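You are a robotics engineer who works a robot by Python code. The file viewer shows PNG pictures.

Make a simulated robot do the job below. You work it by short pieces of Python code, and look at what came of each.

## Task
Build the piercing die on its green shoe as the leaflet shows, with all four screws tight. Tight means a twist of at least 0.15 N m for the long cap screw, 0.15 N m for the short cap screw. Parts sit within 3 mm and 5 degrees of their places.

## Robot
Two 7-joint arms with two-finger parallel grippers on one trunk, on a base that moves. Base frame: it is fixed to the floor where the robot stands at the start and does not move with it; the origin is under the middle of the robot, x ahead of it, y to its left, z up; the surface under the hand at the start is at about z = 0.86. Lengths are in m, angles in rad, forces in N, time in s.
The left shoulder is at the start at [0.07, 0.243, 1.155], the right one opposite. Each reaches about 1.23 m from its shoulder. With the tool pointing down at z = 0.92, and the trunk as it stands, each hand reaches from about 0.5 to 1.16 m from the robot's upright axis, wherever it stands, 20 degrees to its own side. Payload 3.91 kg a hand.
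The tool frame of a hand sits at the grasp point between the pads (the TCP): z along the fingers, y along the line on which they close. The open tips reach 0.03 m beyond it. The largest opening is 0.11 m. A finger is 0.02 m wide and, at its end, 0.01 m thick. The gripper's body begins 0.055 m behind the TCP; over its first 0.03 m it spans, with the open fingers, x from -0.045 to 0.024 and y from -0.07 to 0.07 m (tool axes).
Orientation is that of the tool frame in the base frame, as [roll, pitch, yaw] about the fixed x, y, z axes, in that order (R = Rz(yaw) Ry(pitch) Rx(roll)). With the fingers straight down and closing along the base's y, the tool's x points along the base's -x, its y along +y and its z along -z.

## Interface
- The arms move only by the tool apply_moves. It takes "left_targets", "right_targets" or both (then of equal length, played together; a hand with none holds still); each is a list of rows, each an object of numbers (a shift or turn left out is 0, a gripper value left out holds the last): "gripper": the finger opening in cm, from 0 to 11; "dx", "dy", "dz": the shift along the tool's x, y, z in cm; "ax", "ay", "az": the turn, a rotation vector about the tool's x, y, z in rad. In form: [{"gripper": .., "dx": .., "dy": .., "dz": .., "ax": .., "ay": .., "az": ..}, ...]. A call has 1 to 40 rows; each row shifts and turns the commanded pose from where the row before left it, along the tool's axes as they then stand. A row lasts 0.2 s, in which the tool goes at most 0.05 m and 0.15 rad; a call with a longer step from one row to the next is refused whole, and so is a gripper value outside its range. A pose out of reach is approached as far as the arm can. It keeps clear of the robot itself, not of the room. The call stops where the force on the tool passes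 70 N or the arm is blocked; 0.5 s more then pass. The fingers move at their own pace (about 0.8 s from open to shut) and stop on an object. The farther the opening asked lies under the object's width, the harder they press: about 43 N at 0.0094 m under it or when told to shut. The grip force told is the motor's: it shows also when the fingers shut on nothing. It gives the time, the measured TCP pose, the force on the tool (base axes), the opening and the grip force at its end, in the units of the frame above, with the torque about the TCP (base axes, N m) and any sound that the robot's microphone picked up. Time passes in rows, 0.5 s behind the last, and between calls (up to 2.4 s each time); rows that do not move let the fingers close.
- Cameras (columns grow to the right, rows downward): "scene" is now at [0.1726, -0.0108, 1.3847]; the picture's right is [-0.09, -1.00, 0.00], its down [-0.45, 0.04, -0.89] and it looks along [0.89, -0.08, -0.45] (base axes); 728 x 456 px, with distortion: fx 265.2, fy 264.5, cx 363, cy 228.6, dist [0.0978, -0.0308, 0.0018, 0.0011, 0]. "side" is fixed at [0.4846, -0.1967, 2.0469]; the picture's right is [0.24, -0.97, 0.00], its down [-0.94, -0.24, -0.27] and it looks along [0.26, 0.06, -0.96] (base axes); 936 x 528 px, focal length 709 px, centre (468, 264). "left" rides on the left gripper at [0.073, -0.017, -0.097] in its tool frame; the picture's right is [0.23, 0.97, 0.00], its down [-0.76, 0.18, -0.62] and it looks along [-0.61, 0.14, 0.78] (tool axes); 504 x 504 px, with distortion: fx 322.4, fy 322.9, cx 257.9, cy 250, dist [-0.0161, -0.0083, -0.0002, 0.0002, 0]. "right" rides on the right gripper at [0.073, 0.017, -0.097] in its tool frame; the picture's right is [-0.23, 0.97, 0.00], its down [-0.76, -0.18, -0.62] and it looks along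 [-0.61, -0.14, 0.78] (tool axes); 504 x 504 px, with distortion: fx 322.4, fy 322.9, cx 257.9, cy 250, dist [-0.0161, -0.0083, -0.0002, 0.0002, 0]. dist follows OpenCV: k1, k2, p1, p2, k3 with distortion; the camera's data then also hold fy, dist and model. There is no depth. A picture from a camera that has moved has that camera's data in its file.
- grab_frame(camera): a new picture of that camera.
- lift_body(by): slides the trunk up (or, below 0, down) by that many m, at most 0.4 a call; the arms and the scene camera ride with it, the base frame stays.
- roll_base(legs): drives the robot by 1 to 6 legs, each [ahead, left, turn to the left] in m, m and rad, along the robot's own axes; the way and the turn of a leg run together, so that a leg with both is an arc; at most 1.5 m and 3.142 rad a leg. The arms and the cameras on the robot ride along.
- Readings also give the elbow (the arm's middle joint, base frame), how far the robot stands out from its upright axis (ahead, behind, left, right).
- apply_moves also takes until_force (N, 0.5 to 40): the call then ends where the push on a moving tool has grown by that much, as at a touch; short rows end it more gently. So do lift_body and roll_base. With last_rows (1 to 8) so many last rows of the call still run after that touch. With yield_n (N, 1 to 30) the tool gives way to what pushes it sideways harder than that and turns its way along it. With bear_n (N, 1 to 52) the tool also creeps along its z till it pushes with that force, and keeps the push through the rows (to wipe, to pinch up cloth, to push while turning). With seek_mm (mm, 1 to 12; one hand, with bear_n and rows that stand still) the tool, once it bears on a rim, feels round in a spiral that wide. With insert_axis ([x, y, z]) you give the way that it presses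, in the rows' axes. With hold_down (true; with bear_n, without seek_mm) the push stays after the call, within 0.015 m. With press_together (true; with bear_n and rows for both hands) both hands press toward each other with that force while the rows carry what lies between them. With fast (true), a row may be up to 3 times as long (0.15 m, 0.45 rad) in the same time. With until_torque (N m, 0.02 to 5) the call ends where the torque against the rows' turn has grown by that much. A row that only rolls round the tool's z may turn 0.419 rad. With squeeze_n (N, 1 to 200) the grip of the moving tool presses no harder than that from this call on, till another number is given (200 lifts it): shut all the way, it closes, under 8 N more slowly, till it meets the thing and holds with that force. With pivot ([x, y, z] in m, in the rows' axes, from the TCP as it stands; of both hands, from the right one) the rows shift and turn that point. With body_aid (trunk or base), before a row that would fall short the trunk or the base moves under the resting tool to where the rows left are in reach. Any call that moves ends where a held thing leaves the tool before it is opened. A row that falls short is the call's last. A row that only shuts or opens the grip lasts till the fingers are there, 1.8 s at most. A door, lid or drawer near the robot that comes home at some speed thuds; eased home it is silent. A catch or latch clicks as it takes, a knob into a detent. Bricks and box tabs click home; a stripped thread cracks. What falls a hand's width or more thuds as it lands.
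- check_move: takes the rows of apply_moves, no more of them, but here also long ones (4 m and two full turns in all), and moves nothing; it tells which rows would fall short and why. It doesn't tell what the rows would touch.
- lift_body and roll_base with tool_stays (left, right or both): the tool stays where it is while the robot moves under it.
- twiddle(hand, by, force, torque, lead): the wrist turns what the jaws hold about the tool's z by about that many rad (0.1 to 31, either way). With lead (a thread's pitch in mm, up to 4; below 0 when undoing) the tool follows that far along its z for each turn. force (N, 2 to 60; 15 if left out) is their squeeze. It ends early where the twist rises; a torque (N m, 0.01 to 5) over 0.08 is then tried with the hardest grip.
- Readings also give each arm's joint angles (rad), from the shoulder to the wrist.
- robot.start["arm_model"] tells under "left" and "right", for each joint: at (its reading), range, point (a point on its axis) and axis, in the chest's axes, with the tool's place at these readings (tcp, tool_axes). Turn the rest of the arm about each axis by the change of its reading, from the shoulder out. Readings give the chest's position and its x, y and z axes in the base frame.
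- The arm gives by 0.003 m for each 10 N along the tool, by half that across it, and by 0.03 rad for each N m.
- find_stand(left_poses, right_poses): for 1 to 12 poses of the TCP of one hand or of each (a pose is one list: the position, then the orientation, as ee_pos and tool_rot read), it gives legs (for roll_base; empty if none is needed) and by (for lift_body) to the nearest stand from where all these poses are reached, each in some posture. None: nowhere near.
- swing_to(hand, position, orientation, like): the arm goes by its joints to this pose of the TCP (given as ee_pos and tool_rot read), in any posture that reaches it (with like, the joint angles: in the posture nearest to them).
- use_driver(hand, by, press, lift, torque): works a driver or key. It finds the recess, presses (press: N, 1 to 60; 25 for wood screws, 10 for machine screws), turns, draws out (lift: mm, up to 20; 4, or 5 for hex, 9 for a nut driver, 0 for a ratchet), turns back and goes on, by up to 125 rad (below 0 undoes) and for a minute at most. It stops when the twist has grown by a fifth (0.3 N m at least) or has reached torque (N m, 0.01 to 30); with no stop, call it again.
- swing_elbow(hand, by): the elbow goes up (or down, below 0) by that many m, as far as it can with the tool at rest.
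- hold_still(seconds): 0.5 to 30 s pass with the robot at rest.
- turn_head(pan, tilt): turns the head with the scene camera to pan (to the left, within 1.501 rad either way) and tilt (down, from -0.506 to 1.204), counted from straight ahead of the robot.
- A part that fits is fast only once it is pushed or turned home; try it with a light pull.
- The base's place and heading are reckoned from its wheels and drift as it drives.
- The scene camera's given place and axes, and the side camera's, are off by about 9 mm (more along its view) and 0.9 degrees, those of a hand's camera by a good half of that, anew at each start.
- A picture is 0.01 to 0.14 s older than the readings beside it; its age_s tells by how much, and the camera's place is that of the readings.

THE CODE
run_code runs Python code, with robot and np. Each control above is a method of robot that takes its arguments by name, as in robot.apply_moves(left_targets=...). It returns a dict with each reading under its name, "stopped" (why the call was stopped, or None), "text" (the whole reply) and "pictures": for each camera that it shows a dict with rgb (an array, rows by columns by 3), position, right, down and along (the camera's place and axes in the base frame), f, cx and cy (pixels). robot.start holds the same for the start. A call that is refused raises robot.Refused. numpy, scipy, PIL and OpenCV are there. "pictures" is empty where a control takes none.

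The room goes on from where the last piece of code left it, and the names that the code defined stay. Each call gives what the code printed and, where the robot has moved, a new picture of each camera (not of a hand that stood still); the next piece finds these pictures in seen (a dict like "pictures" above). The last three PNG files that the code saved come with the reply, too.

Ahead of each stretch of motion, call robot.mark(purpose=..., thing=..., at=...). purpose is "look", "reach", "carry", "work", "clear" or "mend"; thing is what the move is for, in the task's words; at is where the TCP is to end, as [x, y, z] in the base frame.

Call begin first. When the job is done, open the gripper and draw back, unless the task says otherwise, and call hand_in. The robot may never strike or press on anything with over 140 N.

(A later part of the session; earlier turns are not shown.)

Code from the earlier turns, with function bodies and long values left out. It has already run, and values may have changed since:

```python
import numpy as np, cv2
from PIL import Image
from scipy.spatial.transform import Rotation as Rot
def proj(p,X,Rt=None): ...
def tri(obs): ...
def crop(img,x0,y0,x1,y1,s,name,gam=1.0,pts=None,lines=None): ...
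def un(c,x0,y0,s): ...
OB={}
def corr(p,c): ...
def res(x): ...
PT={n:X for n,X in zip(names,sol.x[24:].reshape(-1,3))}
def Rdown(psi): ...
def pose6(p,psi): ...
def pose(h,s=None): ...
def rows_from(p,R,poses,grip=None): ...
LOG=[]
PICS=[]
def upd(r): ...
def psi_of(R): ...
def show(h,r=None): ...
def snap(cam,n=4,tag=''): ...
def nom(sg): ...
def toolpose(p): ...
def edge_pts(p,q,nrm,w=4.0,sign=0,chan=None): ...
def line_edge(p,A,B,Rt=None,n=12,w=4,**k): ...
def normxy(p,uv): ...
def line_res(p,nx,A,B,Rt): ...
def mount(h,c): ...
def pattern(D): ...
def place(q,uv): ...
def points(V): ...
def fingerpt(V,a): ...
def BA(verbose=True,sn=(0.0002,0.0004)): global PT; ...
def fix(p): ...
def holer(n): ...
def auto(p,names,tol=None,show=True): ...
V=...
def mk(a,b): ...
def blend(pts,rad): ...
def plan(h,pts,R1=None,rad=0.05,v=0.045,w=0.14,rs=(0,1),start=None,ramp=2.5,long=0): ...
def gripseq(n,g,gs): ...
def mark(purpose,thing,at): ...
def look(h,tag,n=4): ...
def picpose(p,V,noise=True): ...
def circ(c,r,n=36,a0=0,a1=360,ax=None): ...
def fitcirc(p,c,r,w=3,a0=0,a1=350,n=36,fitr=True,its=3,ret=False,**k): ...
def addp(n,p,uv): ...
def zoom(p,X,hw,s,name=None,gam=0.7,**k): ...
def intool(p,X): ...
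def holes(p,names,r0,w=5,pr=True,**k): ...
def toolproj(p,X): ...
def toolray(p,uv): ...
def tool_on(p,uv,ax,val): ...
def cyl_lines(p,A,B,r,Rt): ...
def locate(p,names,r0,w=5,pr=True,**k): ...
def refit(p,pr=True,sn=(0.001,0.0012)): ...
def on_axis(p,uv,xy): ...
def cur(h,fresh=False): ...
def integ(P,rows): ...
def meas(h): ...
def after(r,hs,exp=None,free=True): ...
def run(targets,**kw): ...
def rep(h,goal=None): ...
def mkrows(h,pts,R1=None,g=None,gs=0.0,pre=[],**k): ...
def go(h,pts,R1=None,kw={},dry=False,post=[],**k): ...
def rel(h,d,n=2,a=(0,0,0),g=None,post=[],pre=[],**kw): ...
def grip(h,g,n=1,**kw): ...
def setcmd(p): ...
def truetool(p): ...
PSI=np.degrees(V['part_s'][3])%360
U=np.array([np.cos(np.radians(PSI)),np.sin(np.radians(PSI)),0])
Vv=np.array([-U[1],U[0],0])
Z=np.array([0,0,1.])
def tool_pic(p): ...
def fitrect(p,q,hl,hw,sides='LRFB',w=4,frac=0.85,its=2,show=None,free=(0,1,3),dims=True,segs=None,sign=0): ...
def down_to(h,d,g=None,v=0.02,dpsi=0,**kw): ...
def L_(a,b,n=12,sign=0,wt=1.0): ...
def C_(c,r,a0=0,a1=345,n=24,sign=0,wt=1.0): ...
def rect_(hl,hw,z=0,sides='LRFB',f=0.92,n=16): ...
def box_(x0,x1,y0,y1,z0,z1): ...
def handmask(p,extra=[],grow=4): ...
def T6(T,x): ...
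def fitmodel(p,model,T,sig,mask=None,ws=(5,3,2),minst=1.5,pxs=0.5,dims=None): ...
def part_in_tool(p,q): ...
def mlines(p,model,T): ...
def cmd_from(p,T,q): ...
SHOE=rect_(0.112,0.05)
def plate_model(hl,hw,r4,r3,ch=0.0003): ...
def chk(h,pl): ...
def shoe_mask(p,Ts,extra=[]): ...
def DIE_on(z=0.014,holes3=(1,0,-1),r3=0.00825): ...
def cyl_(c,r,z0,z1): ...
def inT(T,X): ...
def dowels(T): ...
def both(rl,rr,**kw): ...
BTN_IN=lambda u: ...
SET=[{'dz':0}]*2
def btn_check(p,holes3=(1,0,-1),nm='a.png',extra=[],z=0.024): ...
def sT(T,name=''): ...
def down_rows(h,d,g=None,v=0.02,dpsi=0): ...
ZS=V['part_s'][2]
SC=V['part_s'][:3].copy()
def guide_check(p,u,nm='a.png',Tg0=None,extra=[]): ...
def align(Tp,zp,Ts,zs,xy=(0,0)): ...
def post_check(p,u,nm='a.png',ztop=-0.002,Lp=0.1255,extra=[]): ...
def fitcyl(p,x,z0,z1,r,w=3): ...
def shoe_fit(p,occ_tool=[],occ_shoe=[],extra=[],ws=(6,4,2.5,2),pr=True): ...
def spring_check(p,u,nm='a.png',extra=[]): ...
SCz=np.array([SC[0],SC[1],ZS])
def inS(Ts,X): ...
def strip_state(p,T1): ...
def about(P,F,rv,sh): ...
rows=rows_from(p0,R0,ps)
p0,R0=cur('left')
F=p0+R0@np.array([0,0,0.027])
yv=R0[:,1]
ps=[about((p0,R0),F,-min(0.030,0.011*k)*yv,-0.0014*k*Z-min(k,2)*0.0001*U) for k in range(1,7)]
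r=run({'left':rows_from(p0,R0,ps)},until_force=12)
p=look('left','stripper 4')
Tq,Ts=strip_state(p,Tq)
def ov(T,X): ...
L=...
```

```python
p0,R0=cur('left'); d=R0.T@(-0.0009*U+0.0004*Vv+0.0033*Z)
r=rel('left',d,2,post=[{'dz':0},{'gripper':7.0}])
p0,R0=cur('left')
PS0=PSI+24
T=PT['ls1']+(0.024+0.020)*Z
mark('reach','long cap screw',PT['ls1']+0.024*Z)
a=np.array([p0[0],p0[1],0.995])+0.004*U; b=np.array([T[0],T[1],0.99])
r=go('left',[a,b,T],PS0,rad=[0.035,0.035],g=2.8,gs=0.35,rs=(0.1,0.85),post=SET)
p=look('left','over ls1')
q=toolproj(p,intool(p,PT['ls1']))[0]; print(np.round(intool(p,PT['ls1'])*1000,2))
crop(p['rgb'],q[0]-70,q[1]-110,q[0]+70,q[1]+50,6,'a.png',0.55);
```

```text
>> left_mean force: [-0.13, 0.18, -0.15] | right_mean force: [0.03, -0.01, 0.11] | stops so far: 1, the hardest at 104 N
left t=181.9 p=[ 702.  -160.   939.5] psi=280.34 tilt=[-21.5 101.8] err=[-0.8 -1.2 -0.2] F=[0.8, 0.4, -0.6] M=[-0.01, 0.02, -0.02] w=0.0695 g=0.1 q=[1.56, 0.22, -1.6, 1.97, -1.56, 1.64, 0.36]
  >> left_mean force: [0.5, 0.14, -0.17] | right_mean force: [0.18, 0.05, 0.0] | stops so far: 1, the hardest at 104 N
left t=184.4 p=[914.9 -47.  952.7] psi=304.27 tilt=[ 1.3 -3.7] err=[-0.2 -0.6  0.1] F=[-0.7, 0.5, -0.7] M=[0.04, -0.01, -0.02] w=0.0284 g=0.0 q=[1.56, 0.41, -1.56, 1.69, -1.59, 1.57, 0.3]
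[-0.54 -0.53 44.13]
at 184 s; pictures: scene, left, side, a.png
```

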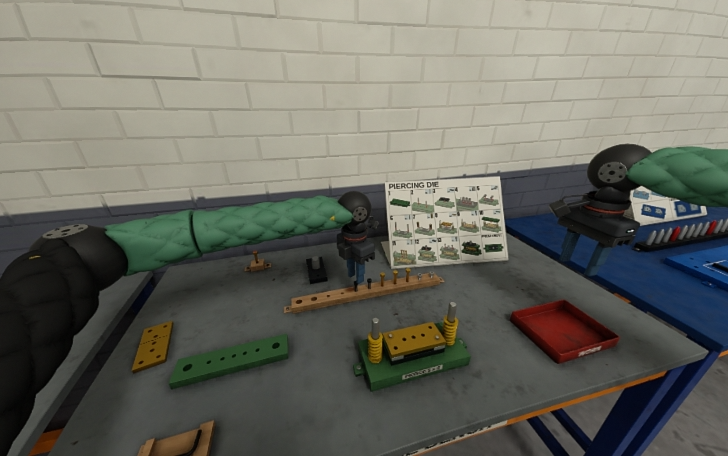

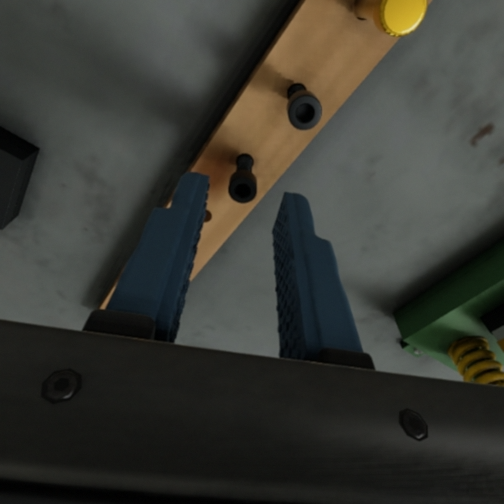

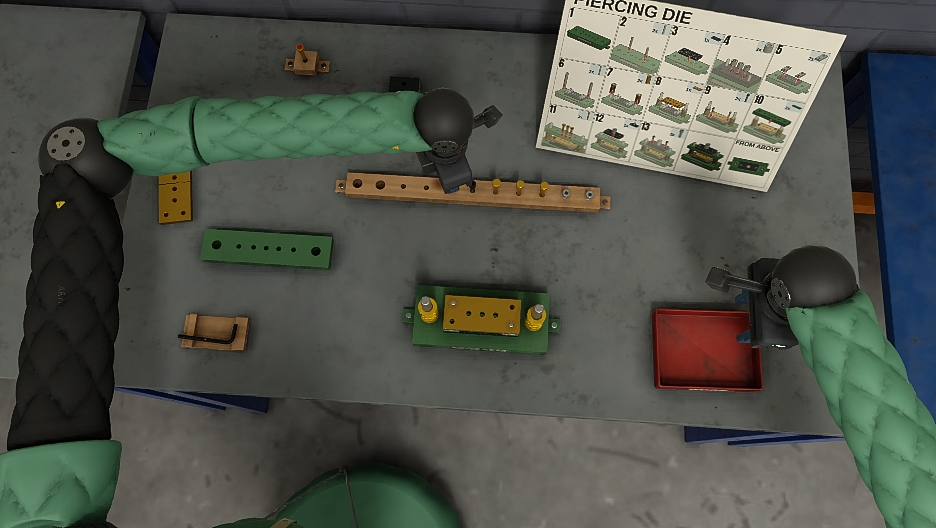

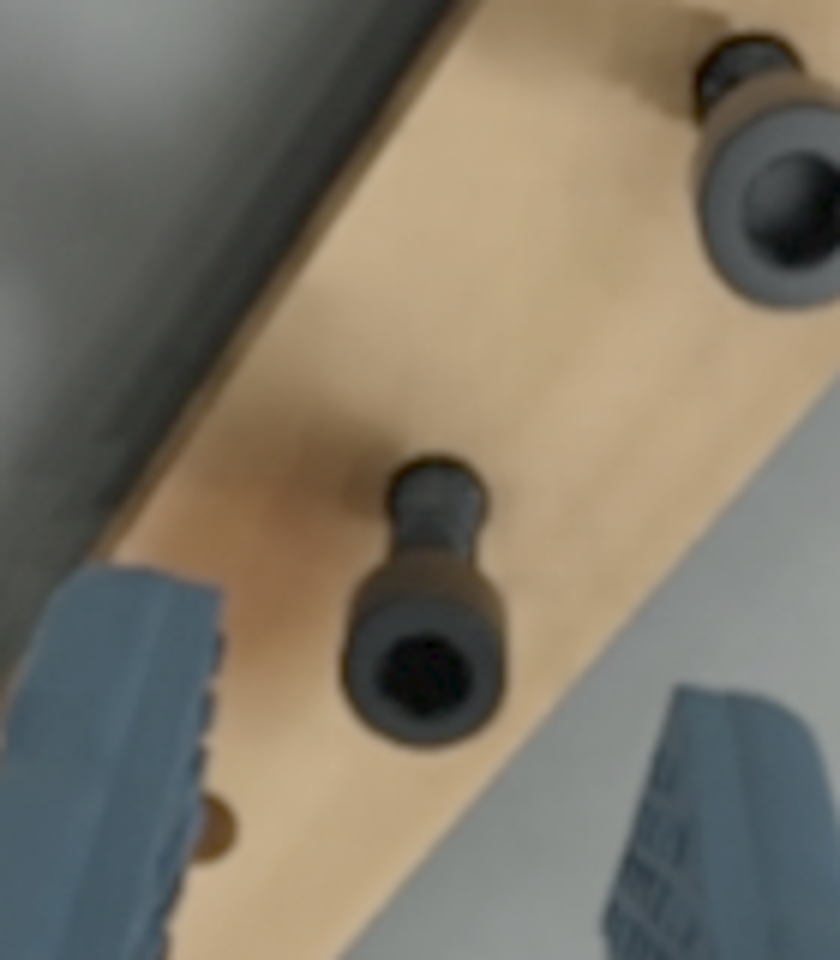

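```python
pg=dict(p,rgb=255*(p['rgb']/255.)**0.6)
eps=[]
for n in('ls1','ls2'):
    c,r_,e,ep=fitcirc(pg,PT[n],0.0065,w=3,ret=True,a0=-60+PS0+120,a1=PS0+300,n=24); print(n,np.round(c*1000,2),'dia',round(r_*2000,2),round(e,2),'tool',np.round(intool(p,c)*1000,2)); eps.append(ep)
    c2,r2,e,ep=fitcirc(pg,c,0.0036,w=2.5,ret=True); print(' socket',np.round(c2*1000,2),round(r2*2000,2),round(e,2)); eps.append(ep)
    addp(n,p,proj(p,c)[0]); print([(a['id'],a['cam']) for a,u in OB[n]])
    c3,r3,e,ep=fitcirc(pg,np.array([c[0],c[1],0.881]),0.0045,w=3,ret=True,a0=PS0-80,a1=PS0+80,n=14); print(' rack hole',np.round(c3*1000,2),round(r3*2000,2),round(e,2)); eps.append(ep)
c,r_,e,ep=fitcirc(pg,PT['pu1'],0.007,w=4,ret=True,a0=PS0+70,a1=PS0+290); print('pu1',np.round(c*1000,2),r_*2000,e); eps.append(ep)
crop(p['rgb'],200,0,450,220,5,'a.png',0.55,pts=np.vstack(eps));
print(tri([(a,u) for a,u in OB['ls1']]),tri([(a,u) for a,u in OB['ls2']]))
q=PICS[74]; Image.fromarray(np.hstack([zoom(q,PT['ls1'],45,8,None,0.55,pts=proj(q,np.array([PT['ls1'],PT['ls1']-0.008*Z,PT['ls1']-0.0276*Z])))])).save('b.png')
```

```text
ls1 [914.62 -46.04 908.61] dia 12.59 0.09 tool [-1.11 -0.39 44.13]
 socket [914.41 -45.95 908.61] 6.83 0.08
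[(2, 'scene'), (4, 'side'), (8, 'left'), (9, 'left'), (83, 'left')]
 rack hole [915.54 -47.16 881.  ] 9.04 0.02
ls2 [922.3  -86.8  909.68] dia 13.01 0.07 tool [36.9  16.22 43.21]
 socket [922.09 -86.65 909.68] 7.1 0.05
[(2, 'scene'), (4, 'side'), (83, 'left')]
 rack hole [922.46 -86.6  881.  ] 9.39 0.04
pu1 [ 929.33 -127.19  921.09] 13.425220836944366 0.12870105000806256
[ 0.915  -0.0462  0.9087] [ 0.9222 -0.0866  0.9096]
at 184 s; pictures: a.png, b.png
```

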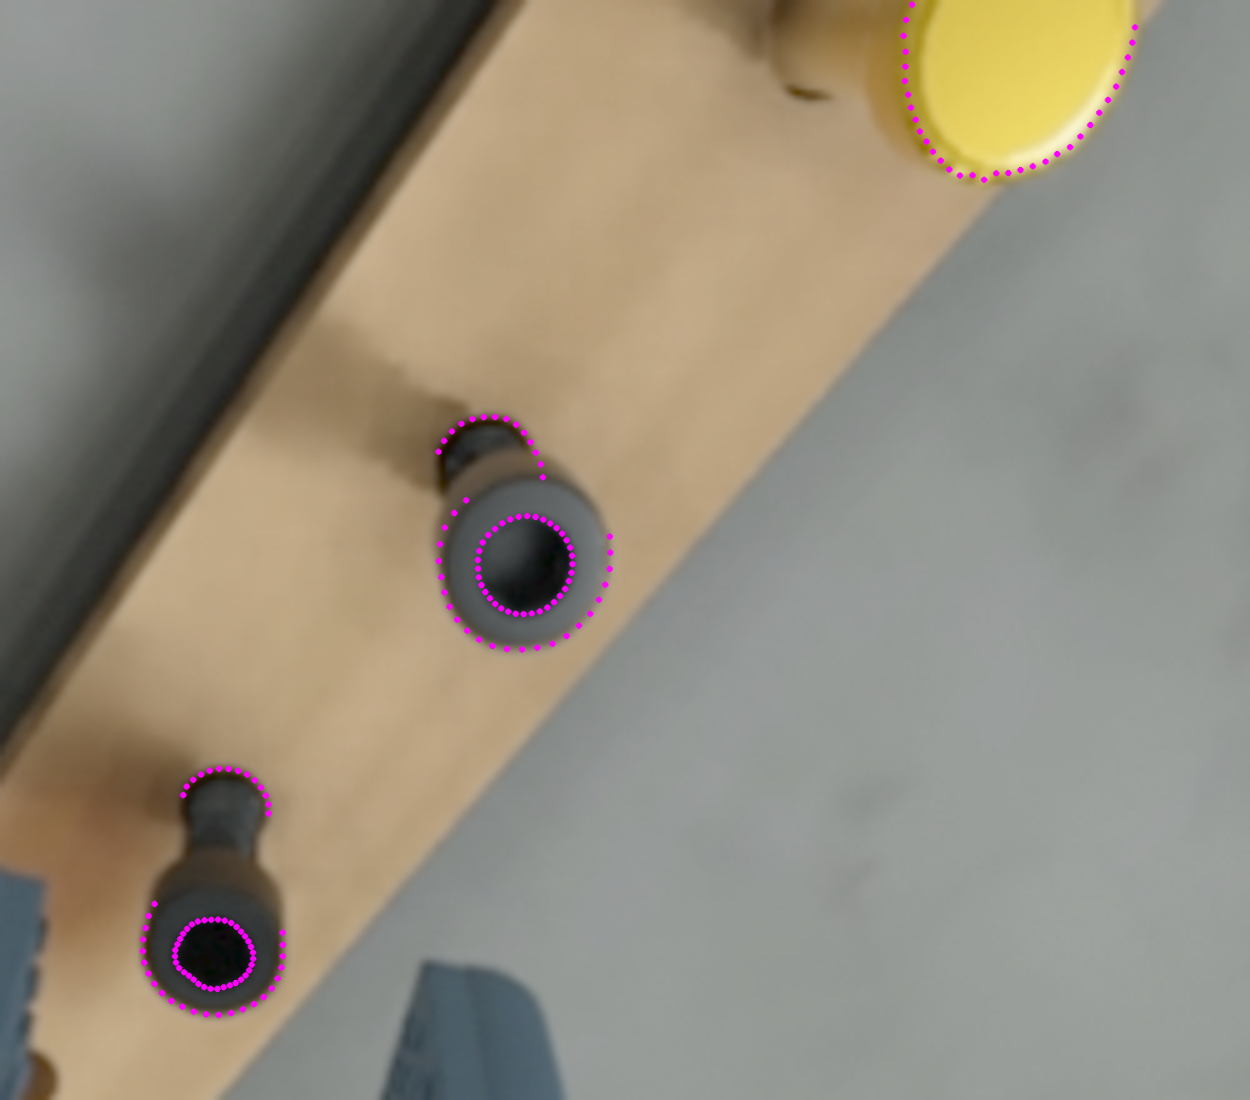

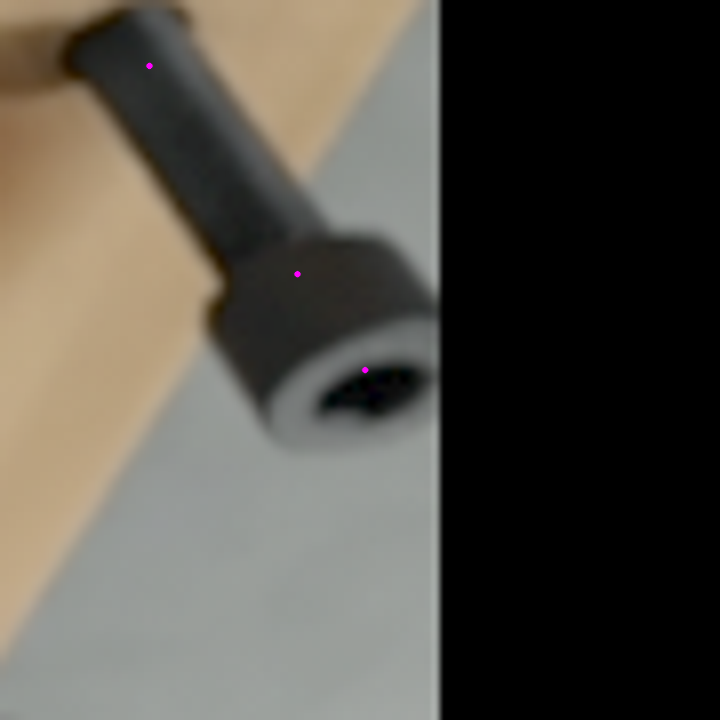

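```python
r=down_to('left',[-0.0005,-0.0005,0.0187],g=0)
p=look('left','ls1 gripped')
HEAD=[C_((0,0,0),0.0063,a0=100,a1=260,n=14),C_((0,0,0),0.0035,wt=0.7)]
crop(p['rgb'],190,120,300,260,7,'a.png',0.5,lines=[toolproj(p,circ([0,0,0.024],0.0064)),toolproj(p,circ([0,0,0.032],0.0065))]);
```

```text
>> left_mean force: [0.25, 0.17, 0.07] | right_mean force: [0.2, -0.1, -0.33] | stops so far: 1, the hardest at 104 N
left t=185.8 p=[915.5 -45.7 933.7] psi=304.26 tilt=[-0.2 -1.1] err=[ 0.4  0.2 -0.3] F=[-0.5, 1.0, 0.6] M=[-0.01, 0.0, 0.02] w=0.0112 g=42.8 q=[1.54, 0.41, -1.57, 1.69, -1.61, 1.56, 0.3]
at 186 s; pictures: scene, left, side, a.png
```

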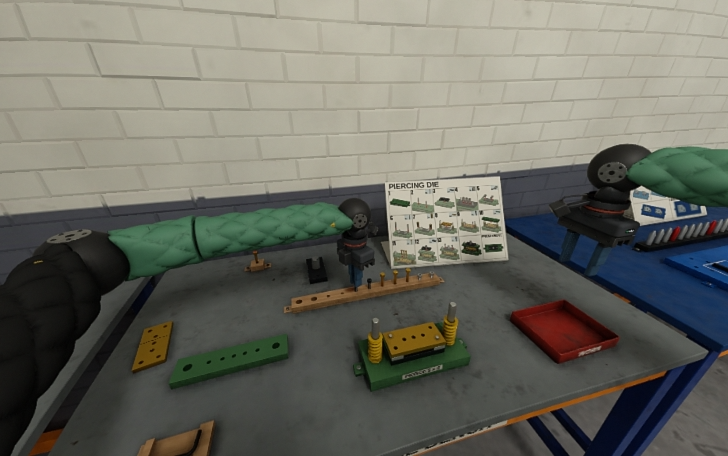

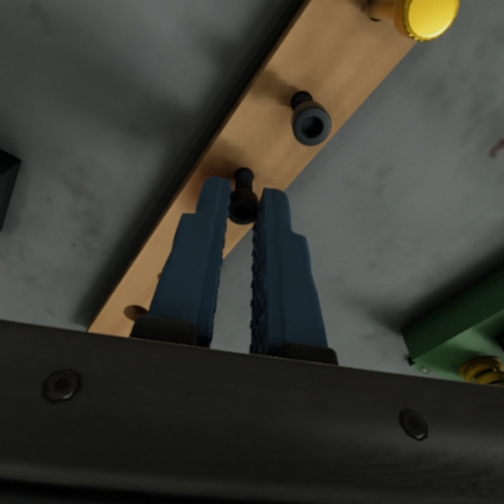

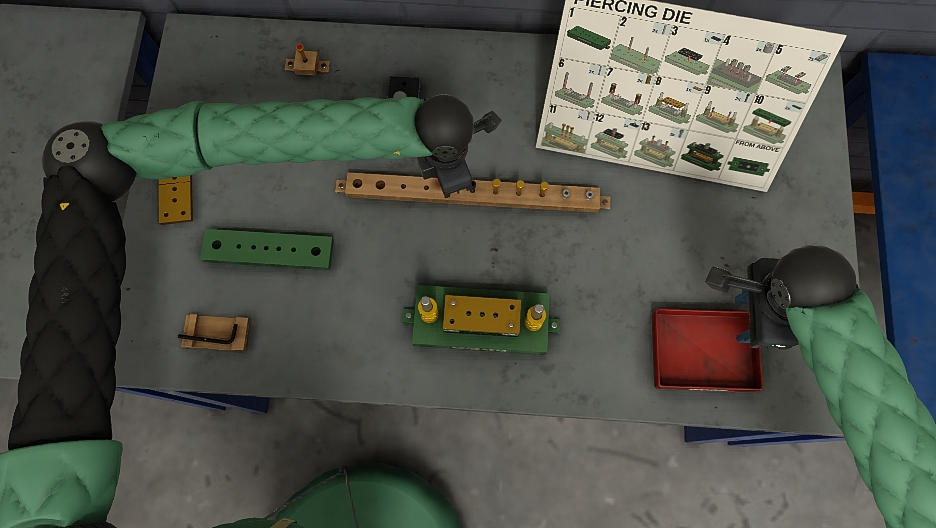

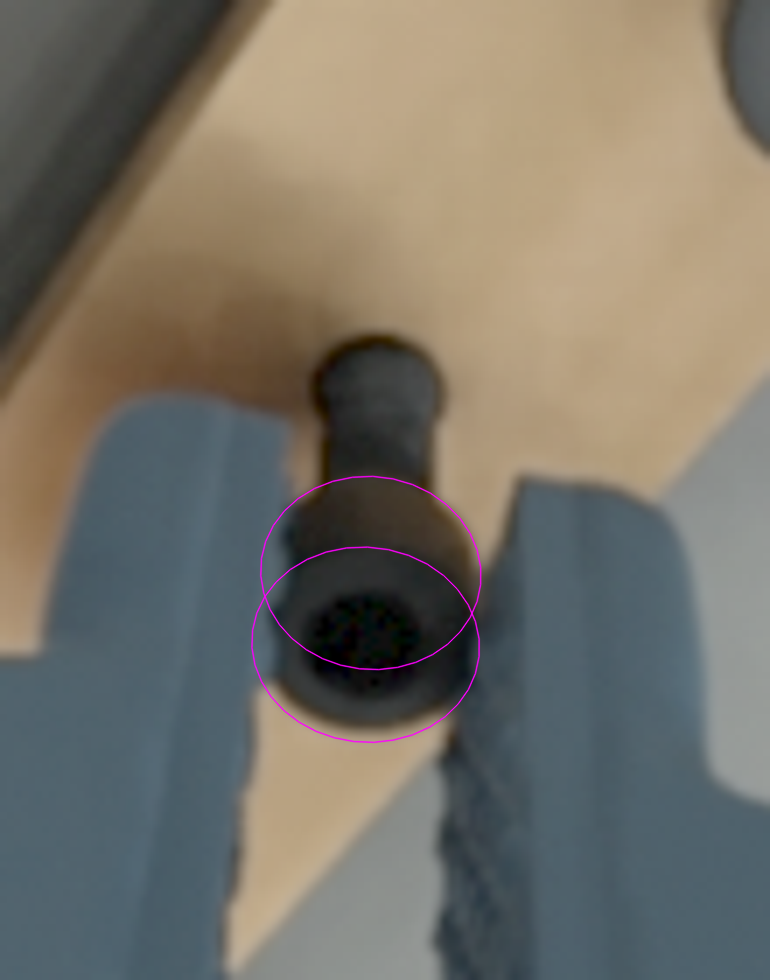

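```python
p0=cur('left')[0]
HFL=SCz-0.048*U-0.015*Vv; HBR=SCz+0.048*U+0.015*Vv
T=HFL+(0.032+0.007+0.0745)*Z
mark('carry','long cap screw',HFL+0.072*Z)
a=np.array([p0[0],p0[1],1.025]); b=np.array([T[0],T[1],1.025])
r=go('left',[a,b,T],PS0,rad=[0.05,0.025],post=SET)
p=look('left','ls1 over FL')
crop(p['rgb'],180,90,320,250,6,'a.png',0.5);
```

```text
>> left_mean force: [0.15, 0.01, -0.41] | right_mean force: [0.07, -0.09, 0.23] | stops so far: 1, the hardest at 104 N
left t=188.4 p=[ 676.9 -115.3  998.5] psi=304.31 tilt=[-1.3 -2.1] err=[-1.7 -2.8 -0.2] F=[-0.7, -0.2, 0.0] M=[0.0, -0.01, 0.0] w=0.0112 g=43.3 q=[1.6, 0.33, -1.52, 2.12, -1.52, 1.61, 0.81]
at 188 s; pictures: scene, left, side, a.png
```

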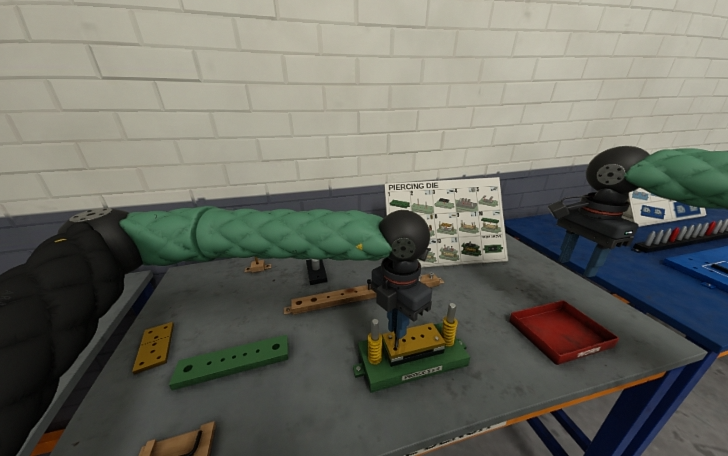

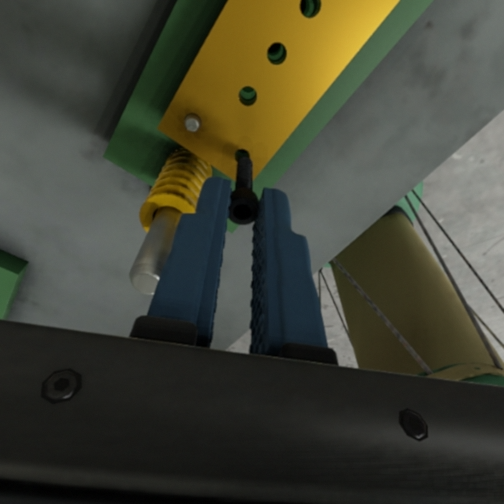

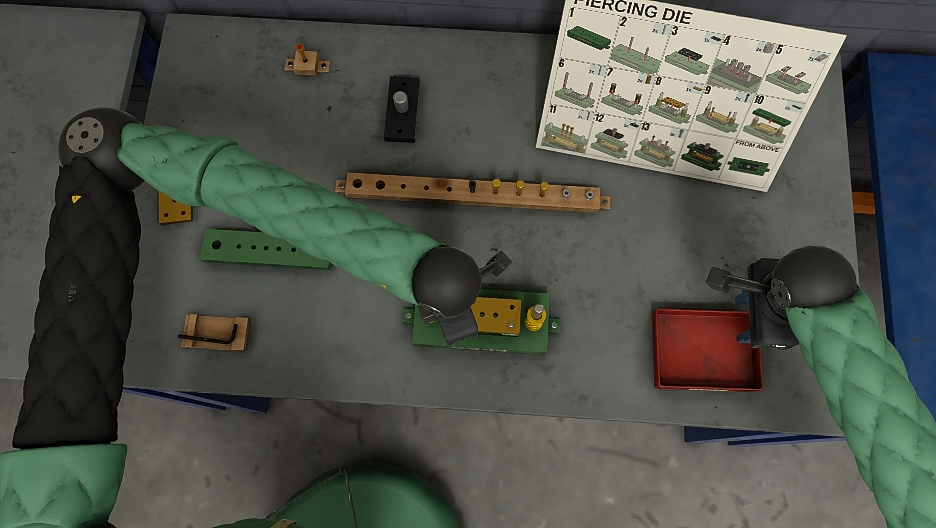

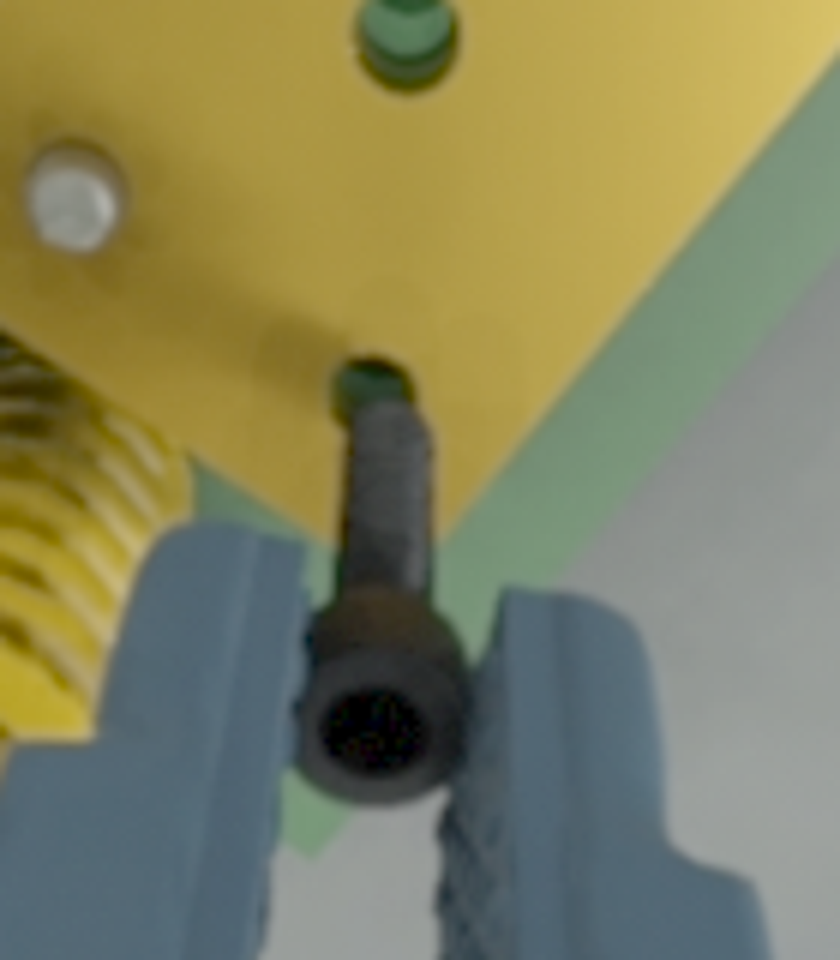

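```python
qs=np.array([SC[0],SC[1],ZS+0.032,V['part_s'][3]])
STR2=rect_(0.062-.0003,0.028-.0003)+[C_((a*.022,0,0),0.0041,wt=0.8) for a in(1,0,-1)]+[C_((a*.048,a*.015,0),0.0039,wt=0.8) for a in(1,-1)]
def strip_fit(p,occ,model=None,q=None,sig=[.002,.002,.002,.003,.003,.006],ws=(6,4,2.5,2)):
    T0=part_in_tool(p,qs if q is None else q)
    T,e,rp=fitmodel(p,STR2 if model is None else model,T0,sig,handmask(p,occ,2),ws=ws); sT(T0,'prior'); sT(T,'fit'); print(rp); return T,e
SCR_OCC=[cyl_((0,0),0.0045,0.03,0.075),cyl_((0,0),0.007,0.024,0.033)]
Tst,e=strip_fit(p,SCR_OCC)
hole=inT(Tst,np.array([-0.048,-0.015,0])); print('hole',np.round(hole*1000,2))
y,e2=fitcyl(p,0.0002,0.046,0.072,0.0035,w=3)
tp=tool_pic(dict(p,rgb=255*(p['rgb']/255.)**0.5))
c,r_,er,e4=fitcirc(tp,np.array([0,0,0.0245]),0.0035,w=2.5,ret=True); print('socket',np.round(c*1000,2),r_*2000,er)
c1,r_,er,e5=fitcirc(tp,np.array([0,0,0.0245]),0.0064,w=3,a0=130,a1=230,n=10,fitr=False,ret=True); print('head top',np.round(c1*1000,2),er)
c2,r_,er,e6=fitcirc(tp,np.array([0,0.0005,0.0745]),0.0033,w=3,a0=-60,a1=60,n=10,fitr=False,ret=True); print('tip',np.round(c2*1000,2),er)
q=PICS[-2]; c3,r3,er=fitcirc(tool_pic(q),np.array([0,0,0.053]),0.0046,w=3,a0=-80,a1=80,n=14); print('rack hole at grip',np.round(c3*1000,2),r3*2000,er)
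a=crop(p['rgb'],120,0,420,260,3.5,None,0.7,pts=e); b=crop(p['rgb'],215,140,280,231,10,None,0.5,pts=np.vstack([e2,e4,e5,e6]),lines=[toolproj(p,circ(hole,0.004))])
Image.fromarray(np.hstack([a,b])).save('a.png')
```

```text
prior t [48.58  2.63 81.37] rot(mrad) [  2.   -1.5 419.6]
fit t [49.42  3.65 79.  ] rot(mrad) [  0.3  -0.2 422.7]
[(0, 12, 0.18), (2, 22, -0.17), (3, 14, -0.38), (4, 12, -0.62), (5, 24, -0.09), (6, 24, -0.13), (8, 6, 0.36)]
hole [-0.51 -2.36 78.99]
cyl y0,y1,dia [-0.03 -0.53  7.48] med 0.06
socket [-0.2   0.03 24.5 ] 6.811330424393228 0.05755597246705613
head top [ 0.39 -0.06 24.5 ] 0.041928503593235106
tip [-1.2  -0.17 74.5 ] 0.14693343684232965
rack hole at grip [ 1.3  -0.51 53.  ] 9.10765825345425 0.024442086531917977
at 188 s; pictures: a.png
```

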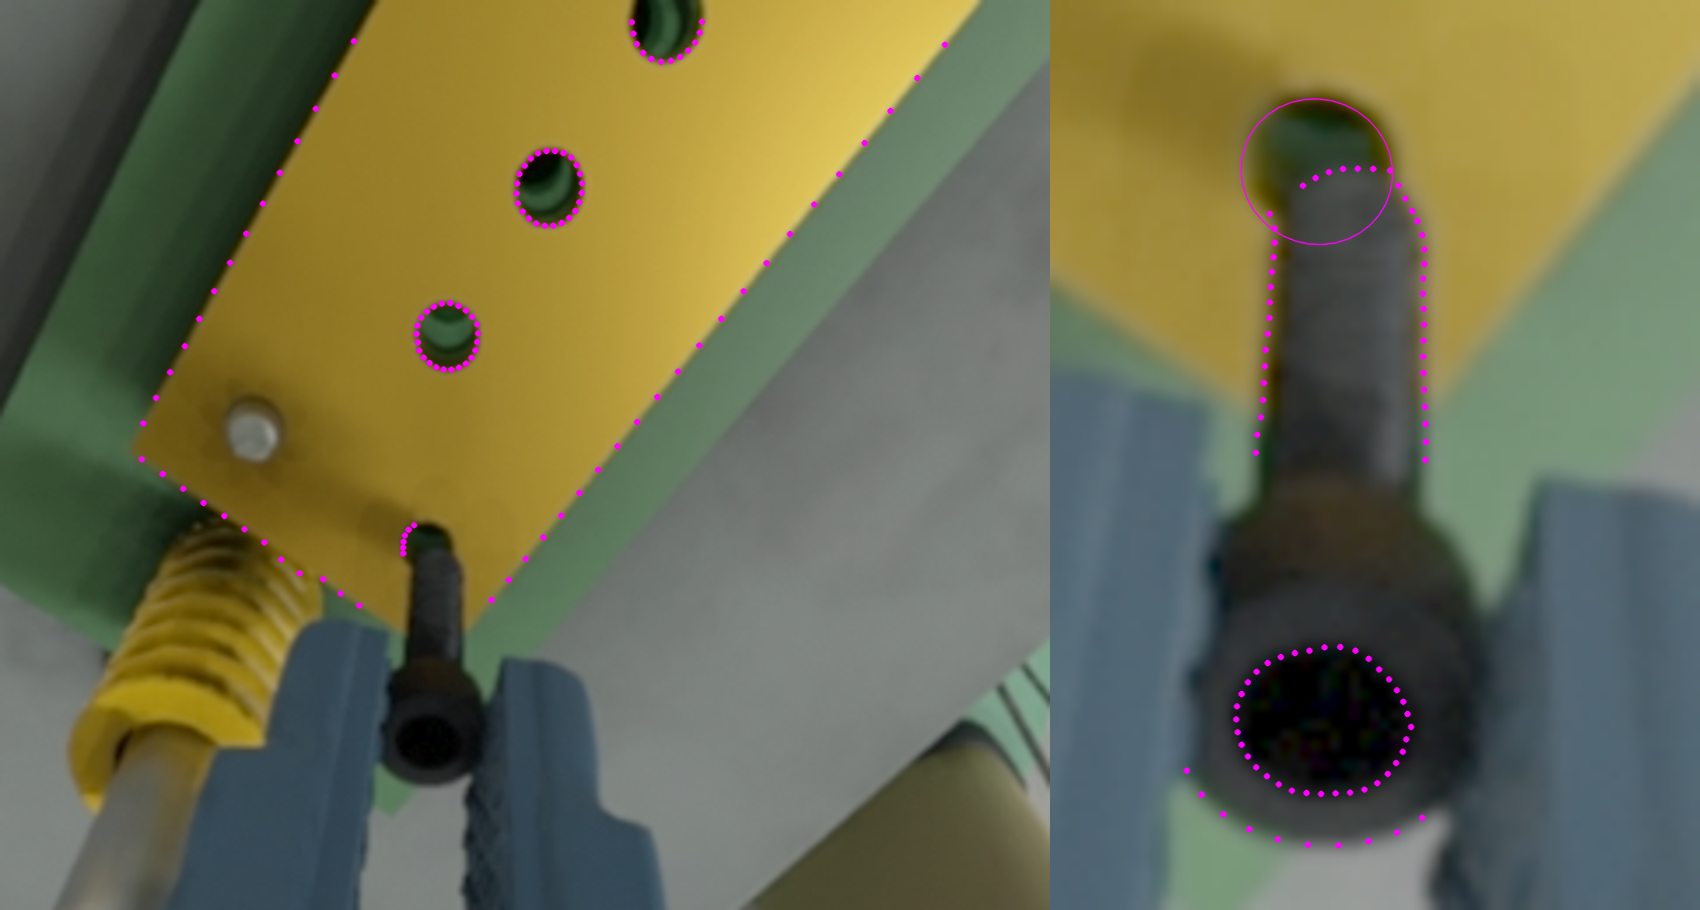

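```python
setcmd(p)
r=rel('left',[0,0,0.042],14,pre=[dict(dx=-0.07,dy=-0.13,dz=0.08),dict(dx=-0.04,dy=-0.08,dz=0.08),dict(dz=0.1)],until_force=4)
print(r['stopped'], (meas('left')[0][2]-ZS)*1000)
p=look('left','ls1 in FL')
Tst,e=strip_fit(p,SCR_OCC); hole=inT(Tst,np.array([-0.048,-0.015,0])); print('hole',np.round(hole*1000,2))
a=crop(p['rgb'],120,0,420,260,3.5,None,0.7,pts=e); b=crop(p['rgb'],215,140,280,231,10,None,0.5,lines=[toolproj(p,circ(hole,0.004))])
Image.fromarray(np.hstack([a,b])).save('a.png')
```

```text
cmd fix [-1.04 -1.65 -0.11]
  >> stops so far: 1, the hardest at 104 N | stopped in row 7 (left hand): the force on the tool changed by as much as was asked; the commanded pose now lies on the row's line, as far along as the tool got
left t=190.3 p=[ 680.1 -111.1  990.2] psi=304.27 tilt=[-0.4 -2. ] err=[ 2.1  2.1 36.4] F=[-0.4, -0.6, 1.3] M=[0.0, 0.04, 0.03] w=0.0112 g=43.2 q=[1.59, 0.34, -1.52, 2.12, -1.54, 1.6, 0.8]
stopped in row 7 (left hand): the force on the tool changed by as much as was asked; the commanded pose now lies on the row's line, as far along as the tool got 105.073022309627
prior t [50.17  7.68 73.15] rot(mrad) [  1.1  -1.7 418.9]
fit t [51.48  8.44 70.94] rot(mrad) [ -0.3  -1.  422.6]
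[(0, 11, 0.09), (2, 23, -0.15), (3, 14, -0.32), (4, 10, -0.89), (5, 24, -0.05), (6, 24, -0.09), (8, 6, -0.34)]
hole [ 1.55  2.43 70.89]
at 190 s; pictures: scene, left, side, a.png
```

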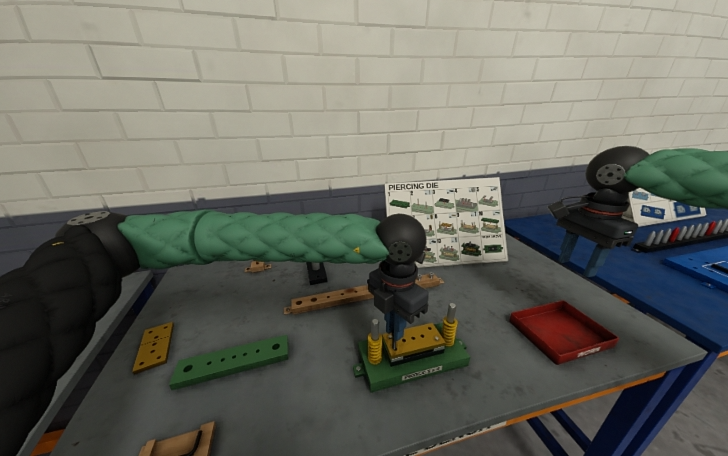

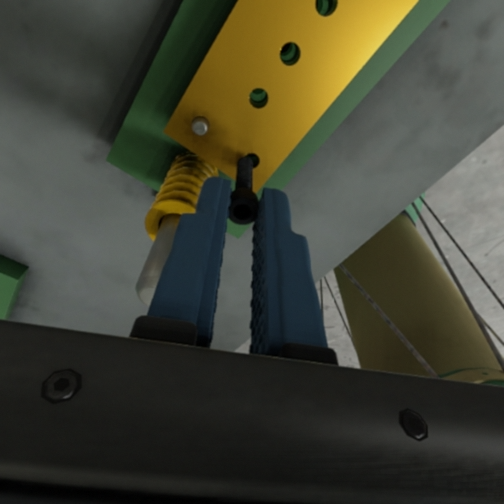

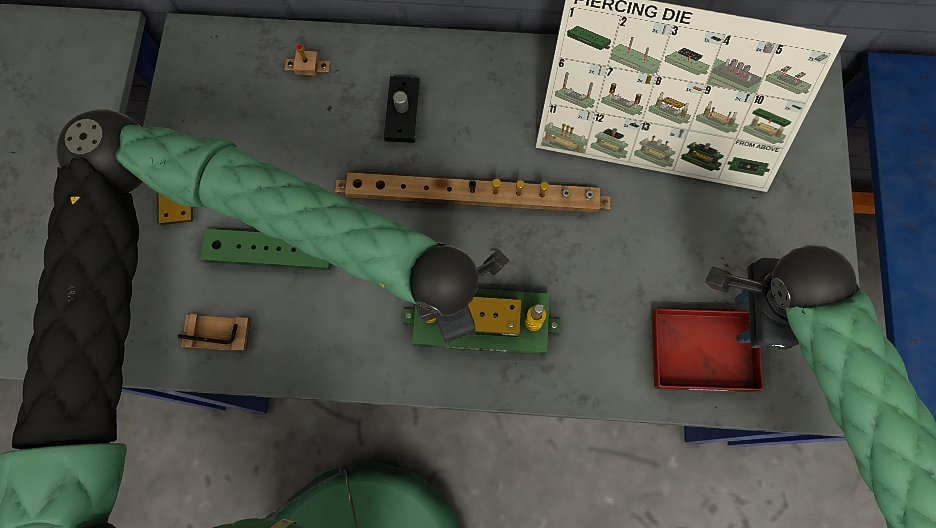

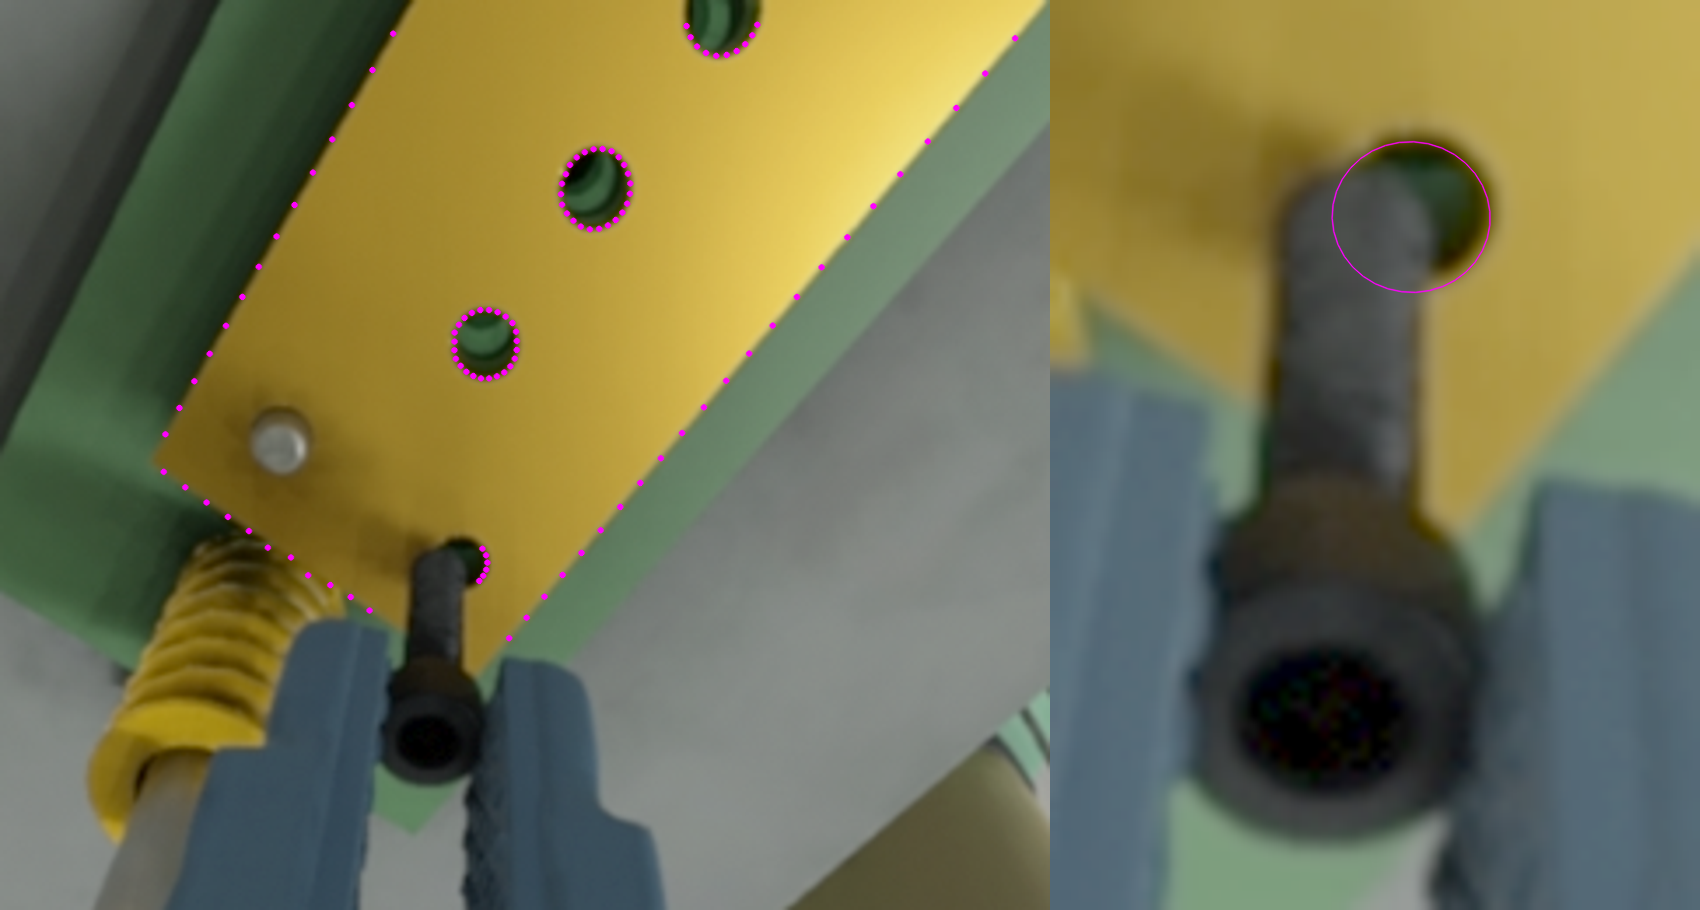

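```python
tp=tool_pic(dict(p,rgb=255*(p['rgb']/255.)**0.5))
c2,r_,er,e6=fitcirc(tp,np.array([0,-0.0002,hole[2]-0.001]),0.0036,w=2.5,a0=-85,a1=10,n=10,fitr=False,ret=True); print('tip',np.round(c2*1000,2),er)
c3,r_,er,e7=fitcirc(tp,hole,0.0041,w=2.5,a0=-10,a1=130,n=12,fitr=False,ret=True); print('hole',np.round(c3*1000,2),er)
y,e2=fitcyl(p,0.0,0.046,0.062,0.0037,w=3)
crop(p['rgb'],215,140,280,231,10,'b.png',0.5,pts=np.vstack([e6,e7,e2]));
for l in LOG[-3:]: print(l['left_ee_pos'],l['left_tool_rot'],l['chest position'])
print(LOG[-1]['text'])
```

```text
tip [ 0.6  -0.41 69.89] 0.2256872362033578
hole [ 1.96  2.26 70.89] 0.1248987491769392
cyl y0,y1,dia [-0.07 -0.26  7.49] med 0.05
[0.9146, -0.0464, 0.9365] [3.139, -0.002, -0.972] [0.1542, -0.0043, 1.1511]
[0.6766, -0.1148, 0.9988] [3.139, -0.002, -0.972] [0.1534, -0.006, 1.153]
[0.6792, -0.1113, 0.9909] [3.139, -0.002, -0.972] [0.1534, -0.0058, 1.153]
t: 190.3
left_ee_pos: [0.6792, -0.1113, 0.9909]
left_tool_rot: [3.139, -0.002, -0.972]
left_contact_force: [-0.4, -0.6, 1.3]
left_moment: [0.0, 0.04, 0.03]
left_gripper_width: 0.0112
left_grip_force: 43.2
left_joint angles: [1.59, 0.344, -1.524, 2.119, -1.536, 1.602, 0.803]
left_elbow: [0.7345, 0.3903, 1.1677]
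right_ee_pos: [0.7616, -0.5307, 1.0714]
right_tool_rot: [3.14, -0.001, 1.757]
right_contact_force: [0.3, 0.2, 0.8]
right_moment: [-0.01, -0.02, 0.04]
right_gripper_width: 0.0453
right_grip_force: 0.1
right_joint angles: [-0.389, 1.845, 0.452, 2.021, 1.812, -1.496, 1.943]
right_elbow: [0.3069, -0.7587, 1.2955]
left joints allow a turn about the tool's z of: [3.665, -2.269]
trunk travel left (down, up): [-0.6, 0.34]
robot x, y, heading: [0.1442, -0.0037, 0.001]
stands out: [0.675, 0.27, 0.457, 0.857]
chest position: [0.1534, -0.0058, 1.153]
chest axes: [[1.0, 0.0019, -0.008], [-0.0019, 1.0, 0.004], [0.008, -0.004, 1.0]]
head pan, tilt: [-0.091, 0.457]
stops so far: 1, the hardest at 104 N
stopped in row 7 (left hand): the force on the tool changed by as much as was asked; the commanded pose now lies on the row's line, as far along as the tool got
at 190 s; pictures: b.png
```

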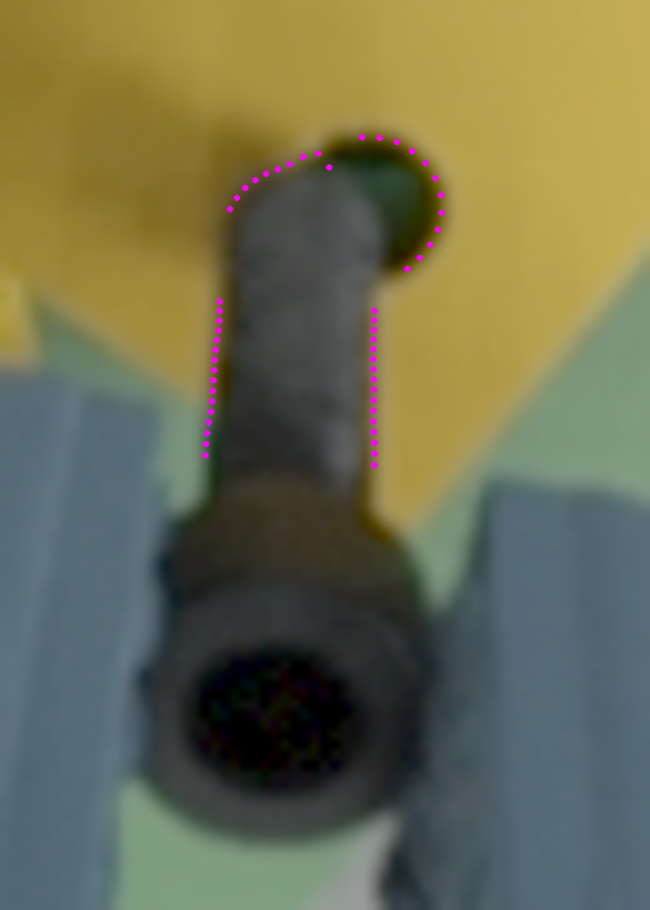

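```python
mark('mend','long cap screw',HFL+0.072*Z)
r=rel('left',[0,0,0.036],12,pre=[dict(dx=0.04,dy=0.08,dz=-0.10),dict(dx=0.07,dy=0.11,dz=-0.02),dict(dx=0.03,dy=0.05),dict(dz=0.1)],until_force=4)
print(r['stopped'], (meas('left')[0][2]-ZS)*1000)
p=look('left','ls1 in FL 2')
Tst,e=strip_fit(p,SCR_OCC); hole=inT(Tst,np.array([-0.048,-0.015,0])); print('hole',np.round(hole*1000,2))
a=crop(p['rgb'],120,0,420,260,3.5,None,0.7,pts=e); b=crop(p['rgb'],215,140,280,231,10,None,0.5,lines=[toolproj(p,circ(hole,0.004))])
Image.fromarray(np.hstack([a,b])).save('a.png')
```

```text
>> stops so far: 1, the hardest at 104 N
left t=193.9 p=[ 677.4 -112.2  955.2] psi=304.37 tilt=[ 0.3 -1.8] err=[-1.5  1.5  0.8] F=[0.2, -0.9, 3.6] M=[-0.01, 0.05, 0.03] w=0.0112 g=43.3 q=[1.55, 0.34, -1.56, 2.12, -1.59, 1.58, 0.81]
None 70.03983955111958
prior t [50.84  4.99 38.13] rot(mrad) [  0.4  -1.8 420.7]
fit t [50.91  5.94 36.23] rot(mrad) [ -1.1  -1.2 422.2]
[(0, 8, 0.13), (2, 18, -0.1), (3, 14, -0.18), (4, 12, -1.15), (5, 24, -0.41), (6, 24, -0.36)]
hole [ 0.97 -0.05 36.16]
at 194 s; pictures: scene, left, side, a.png
```

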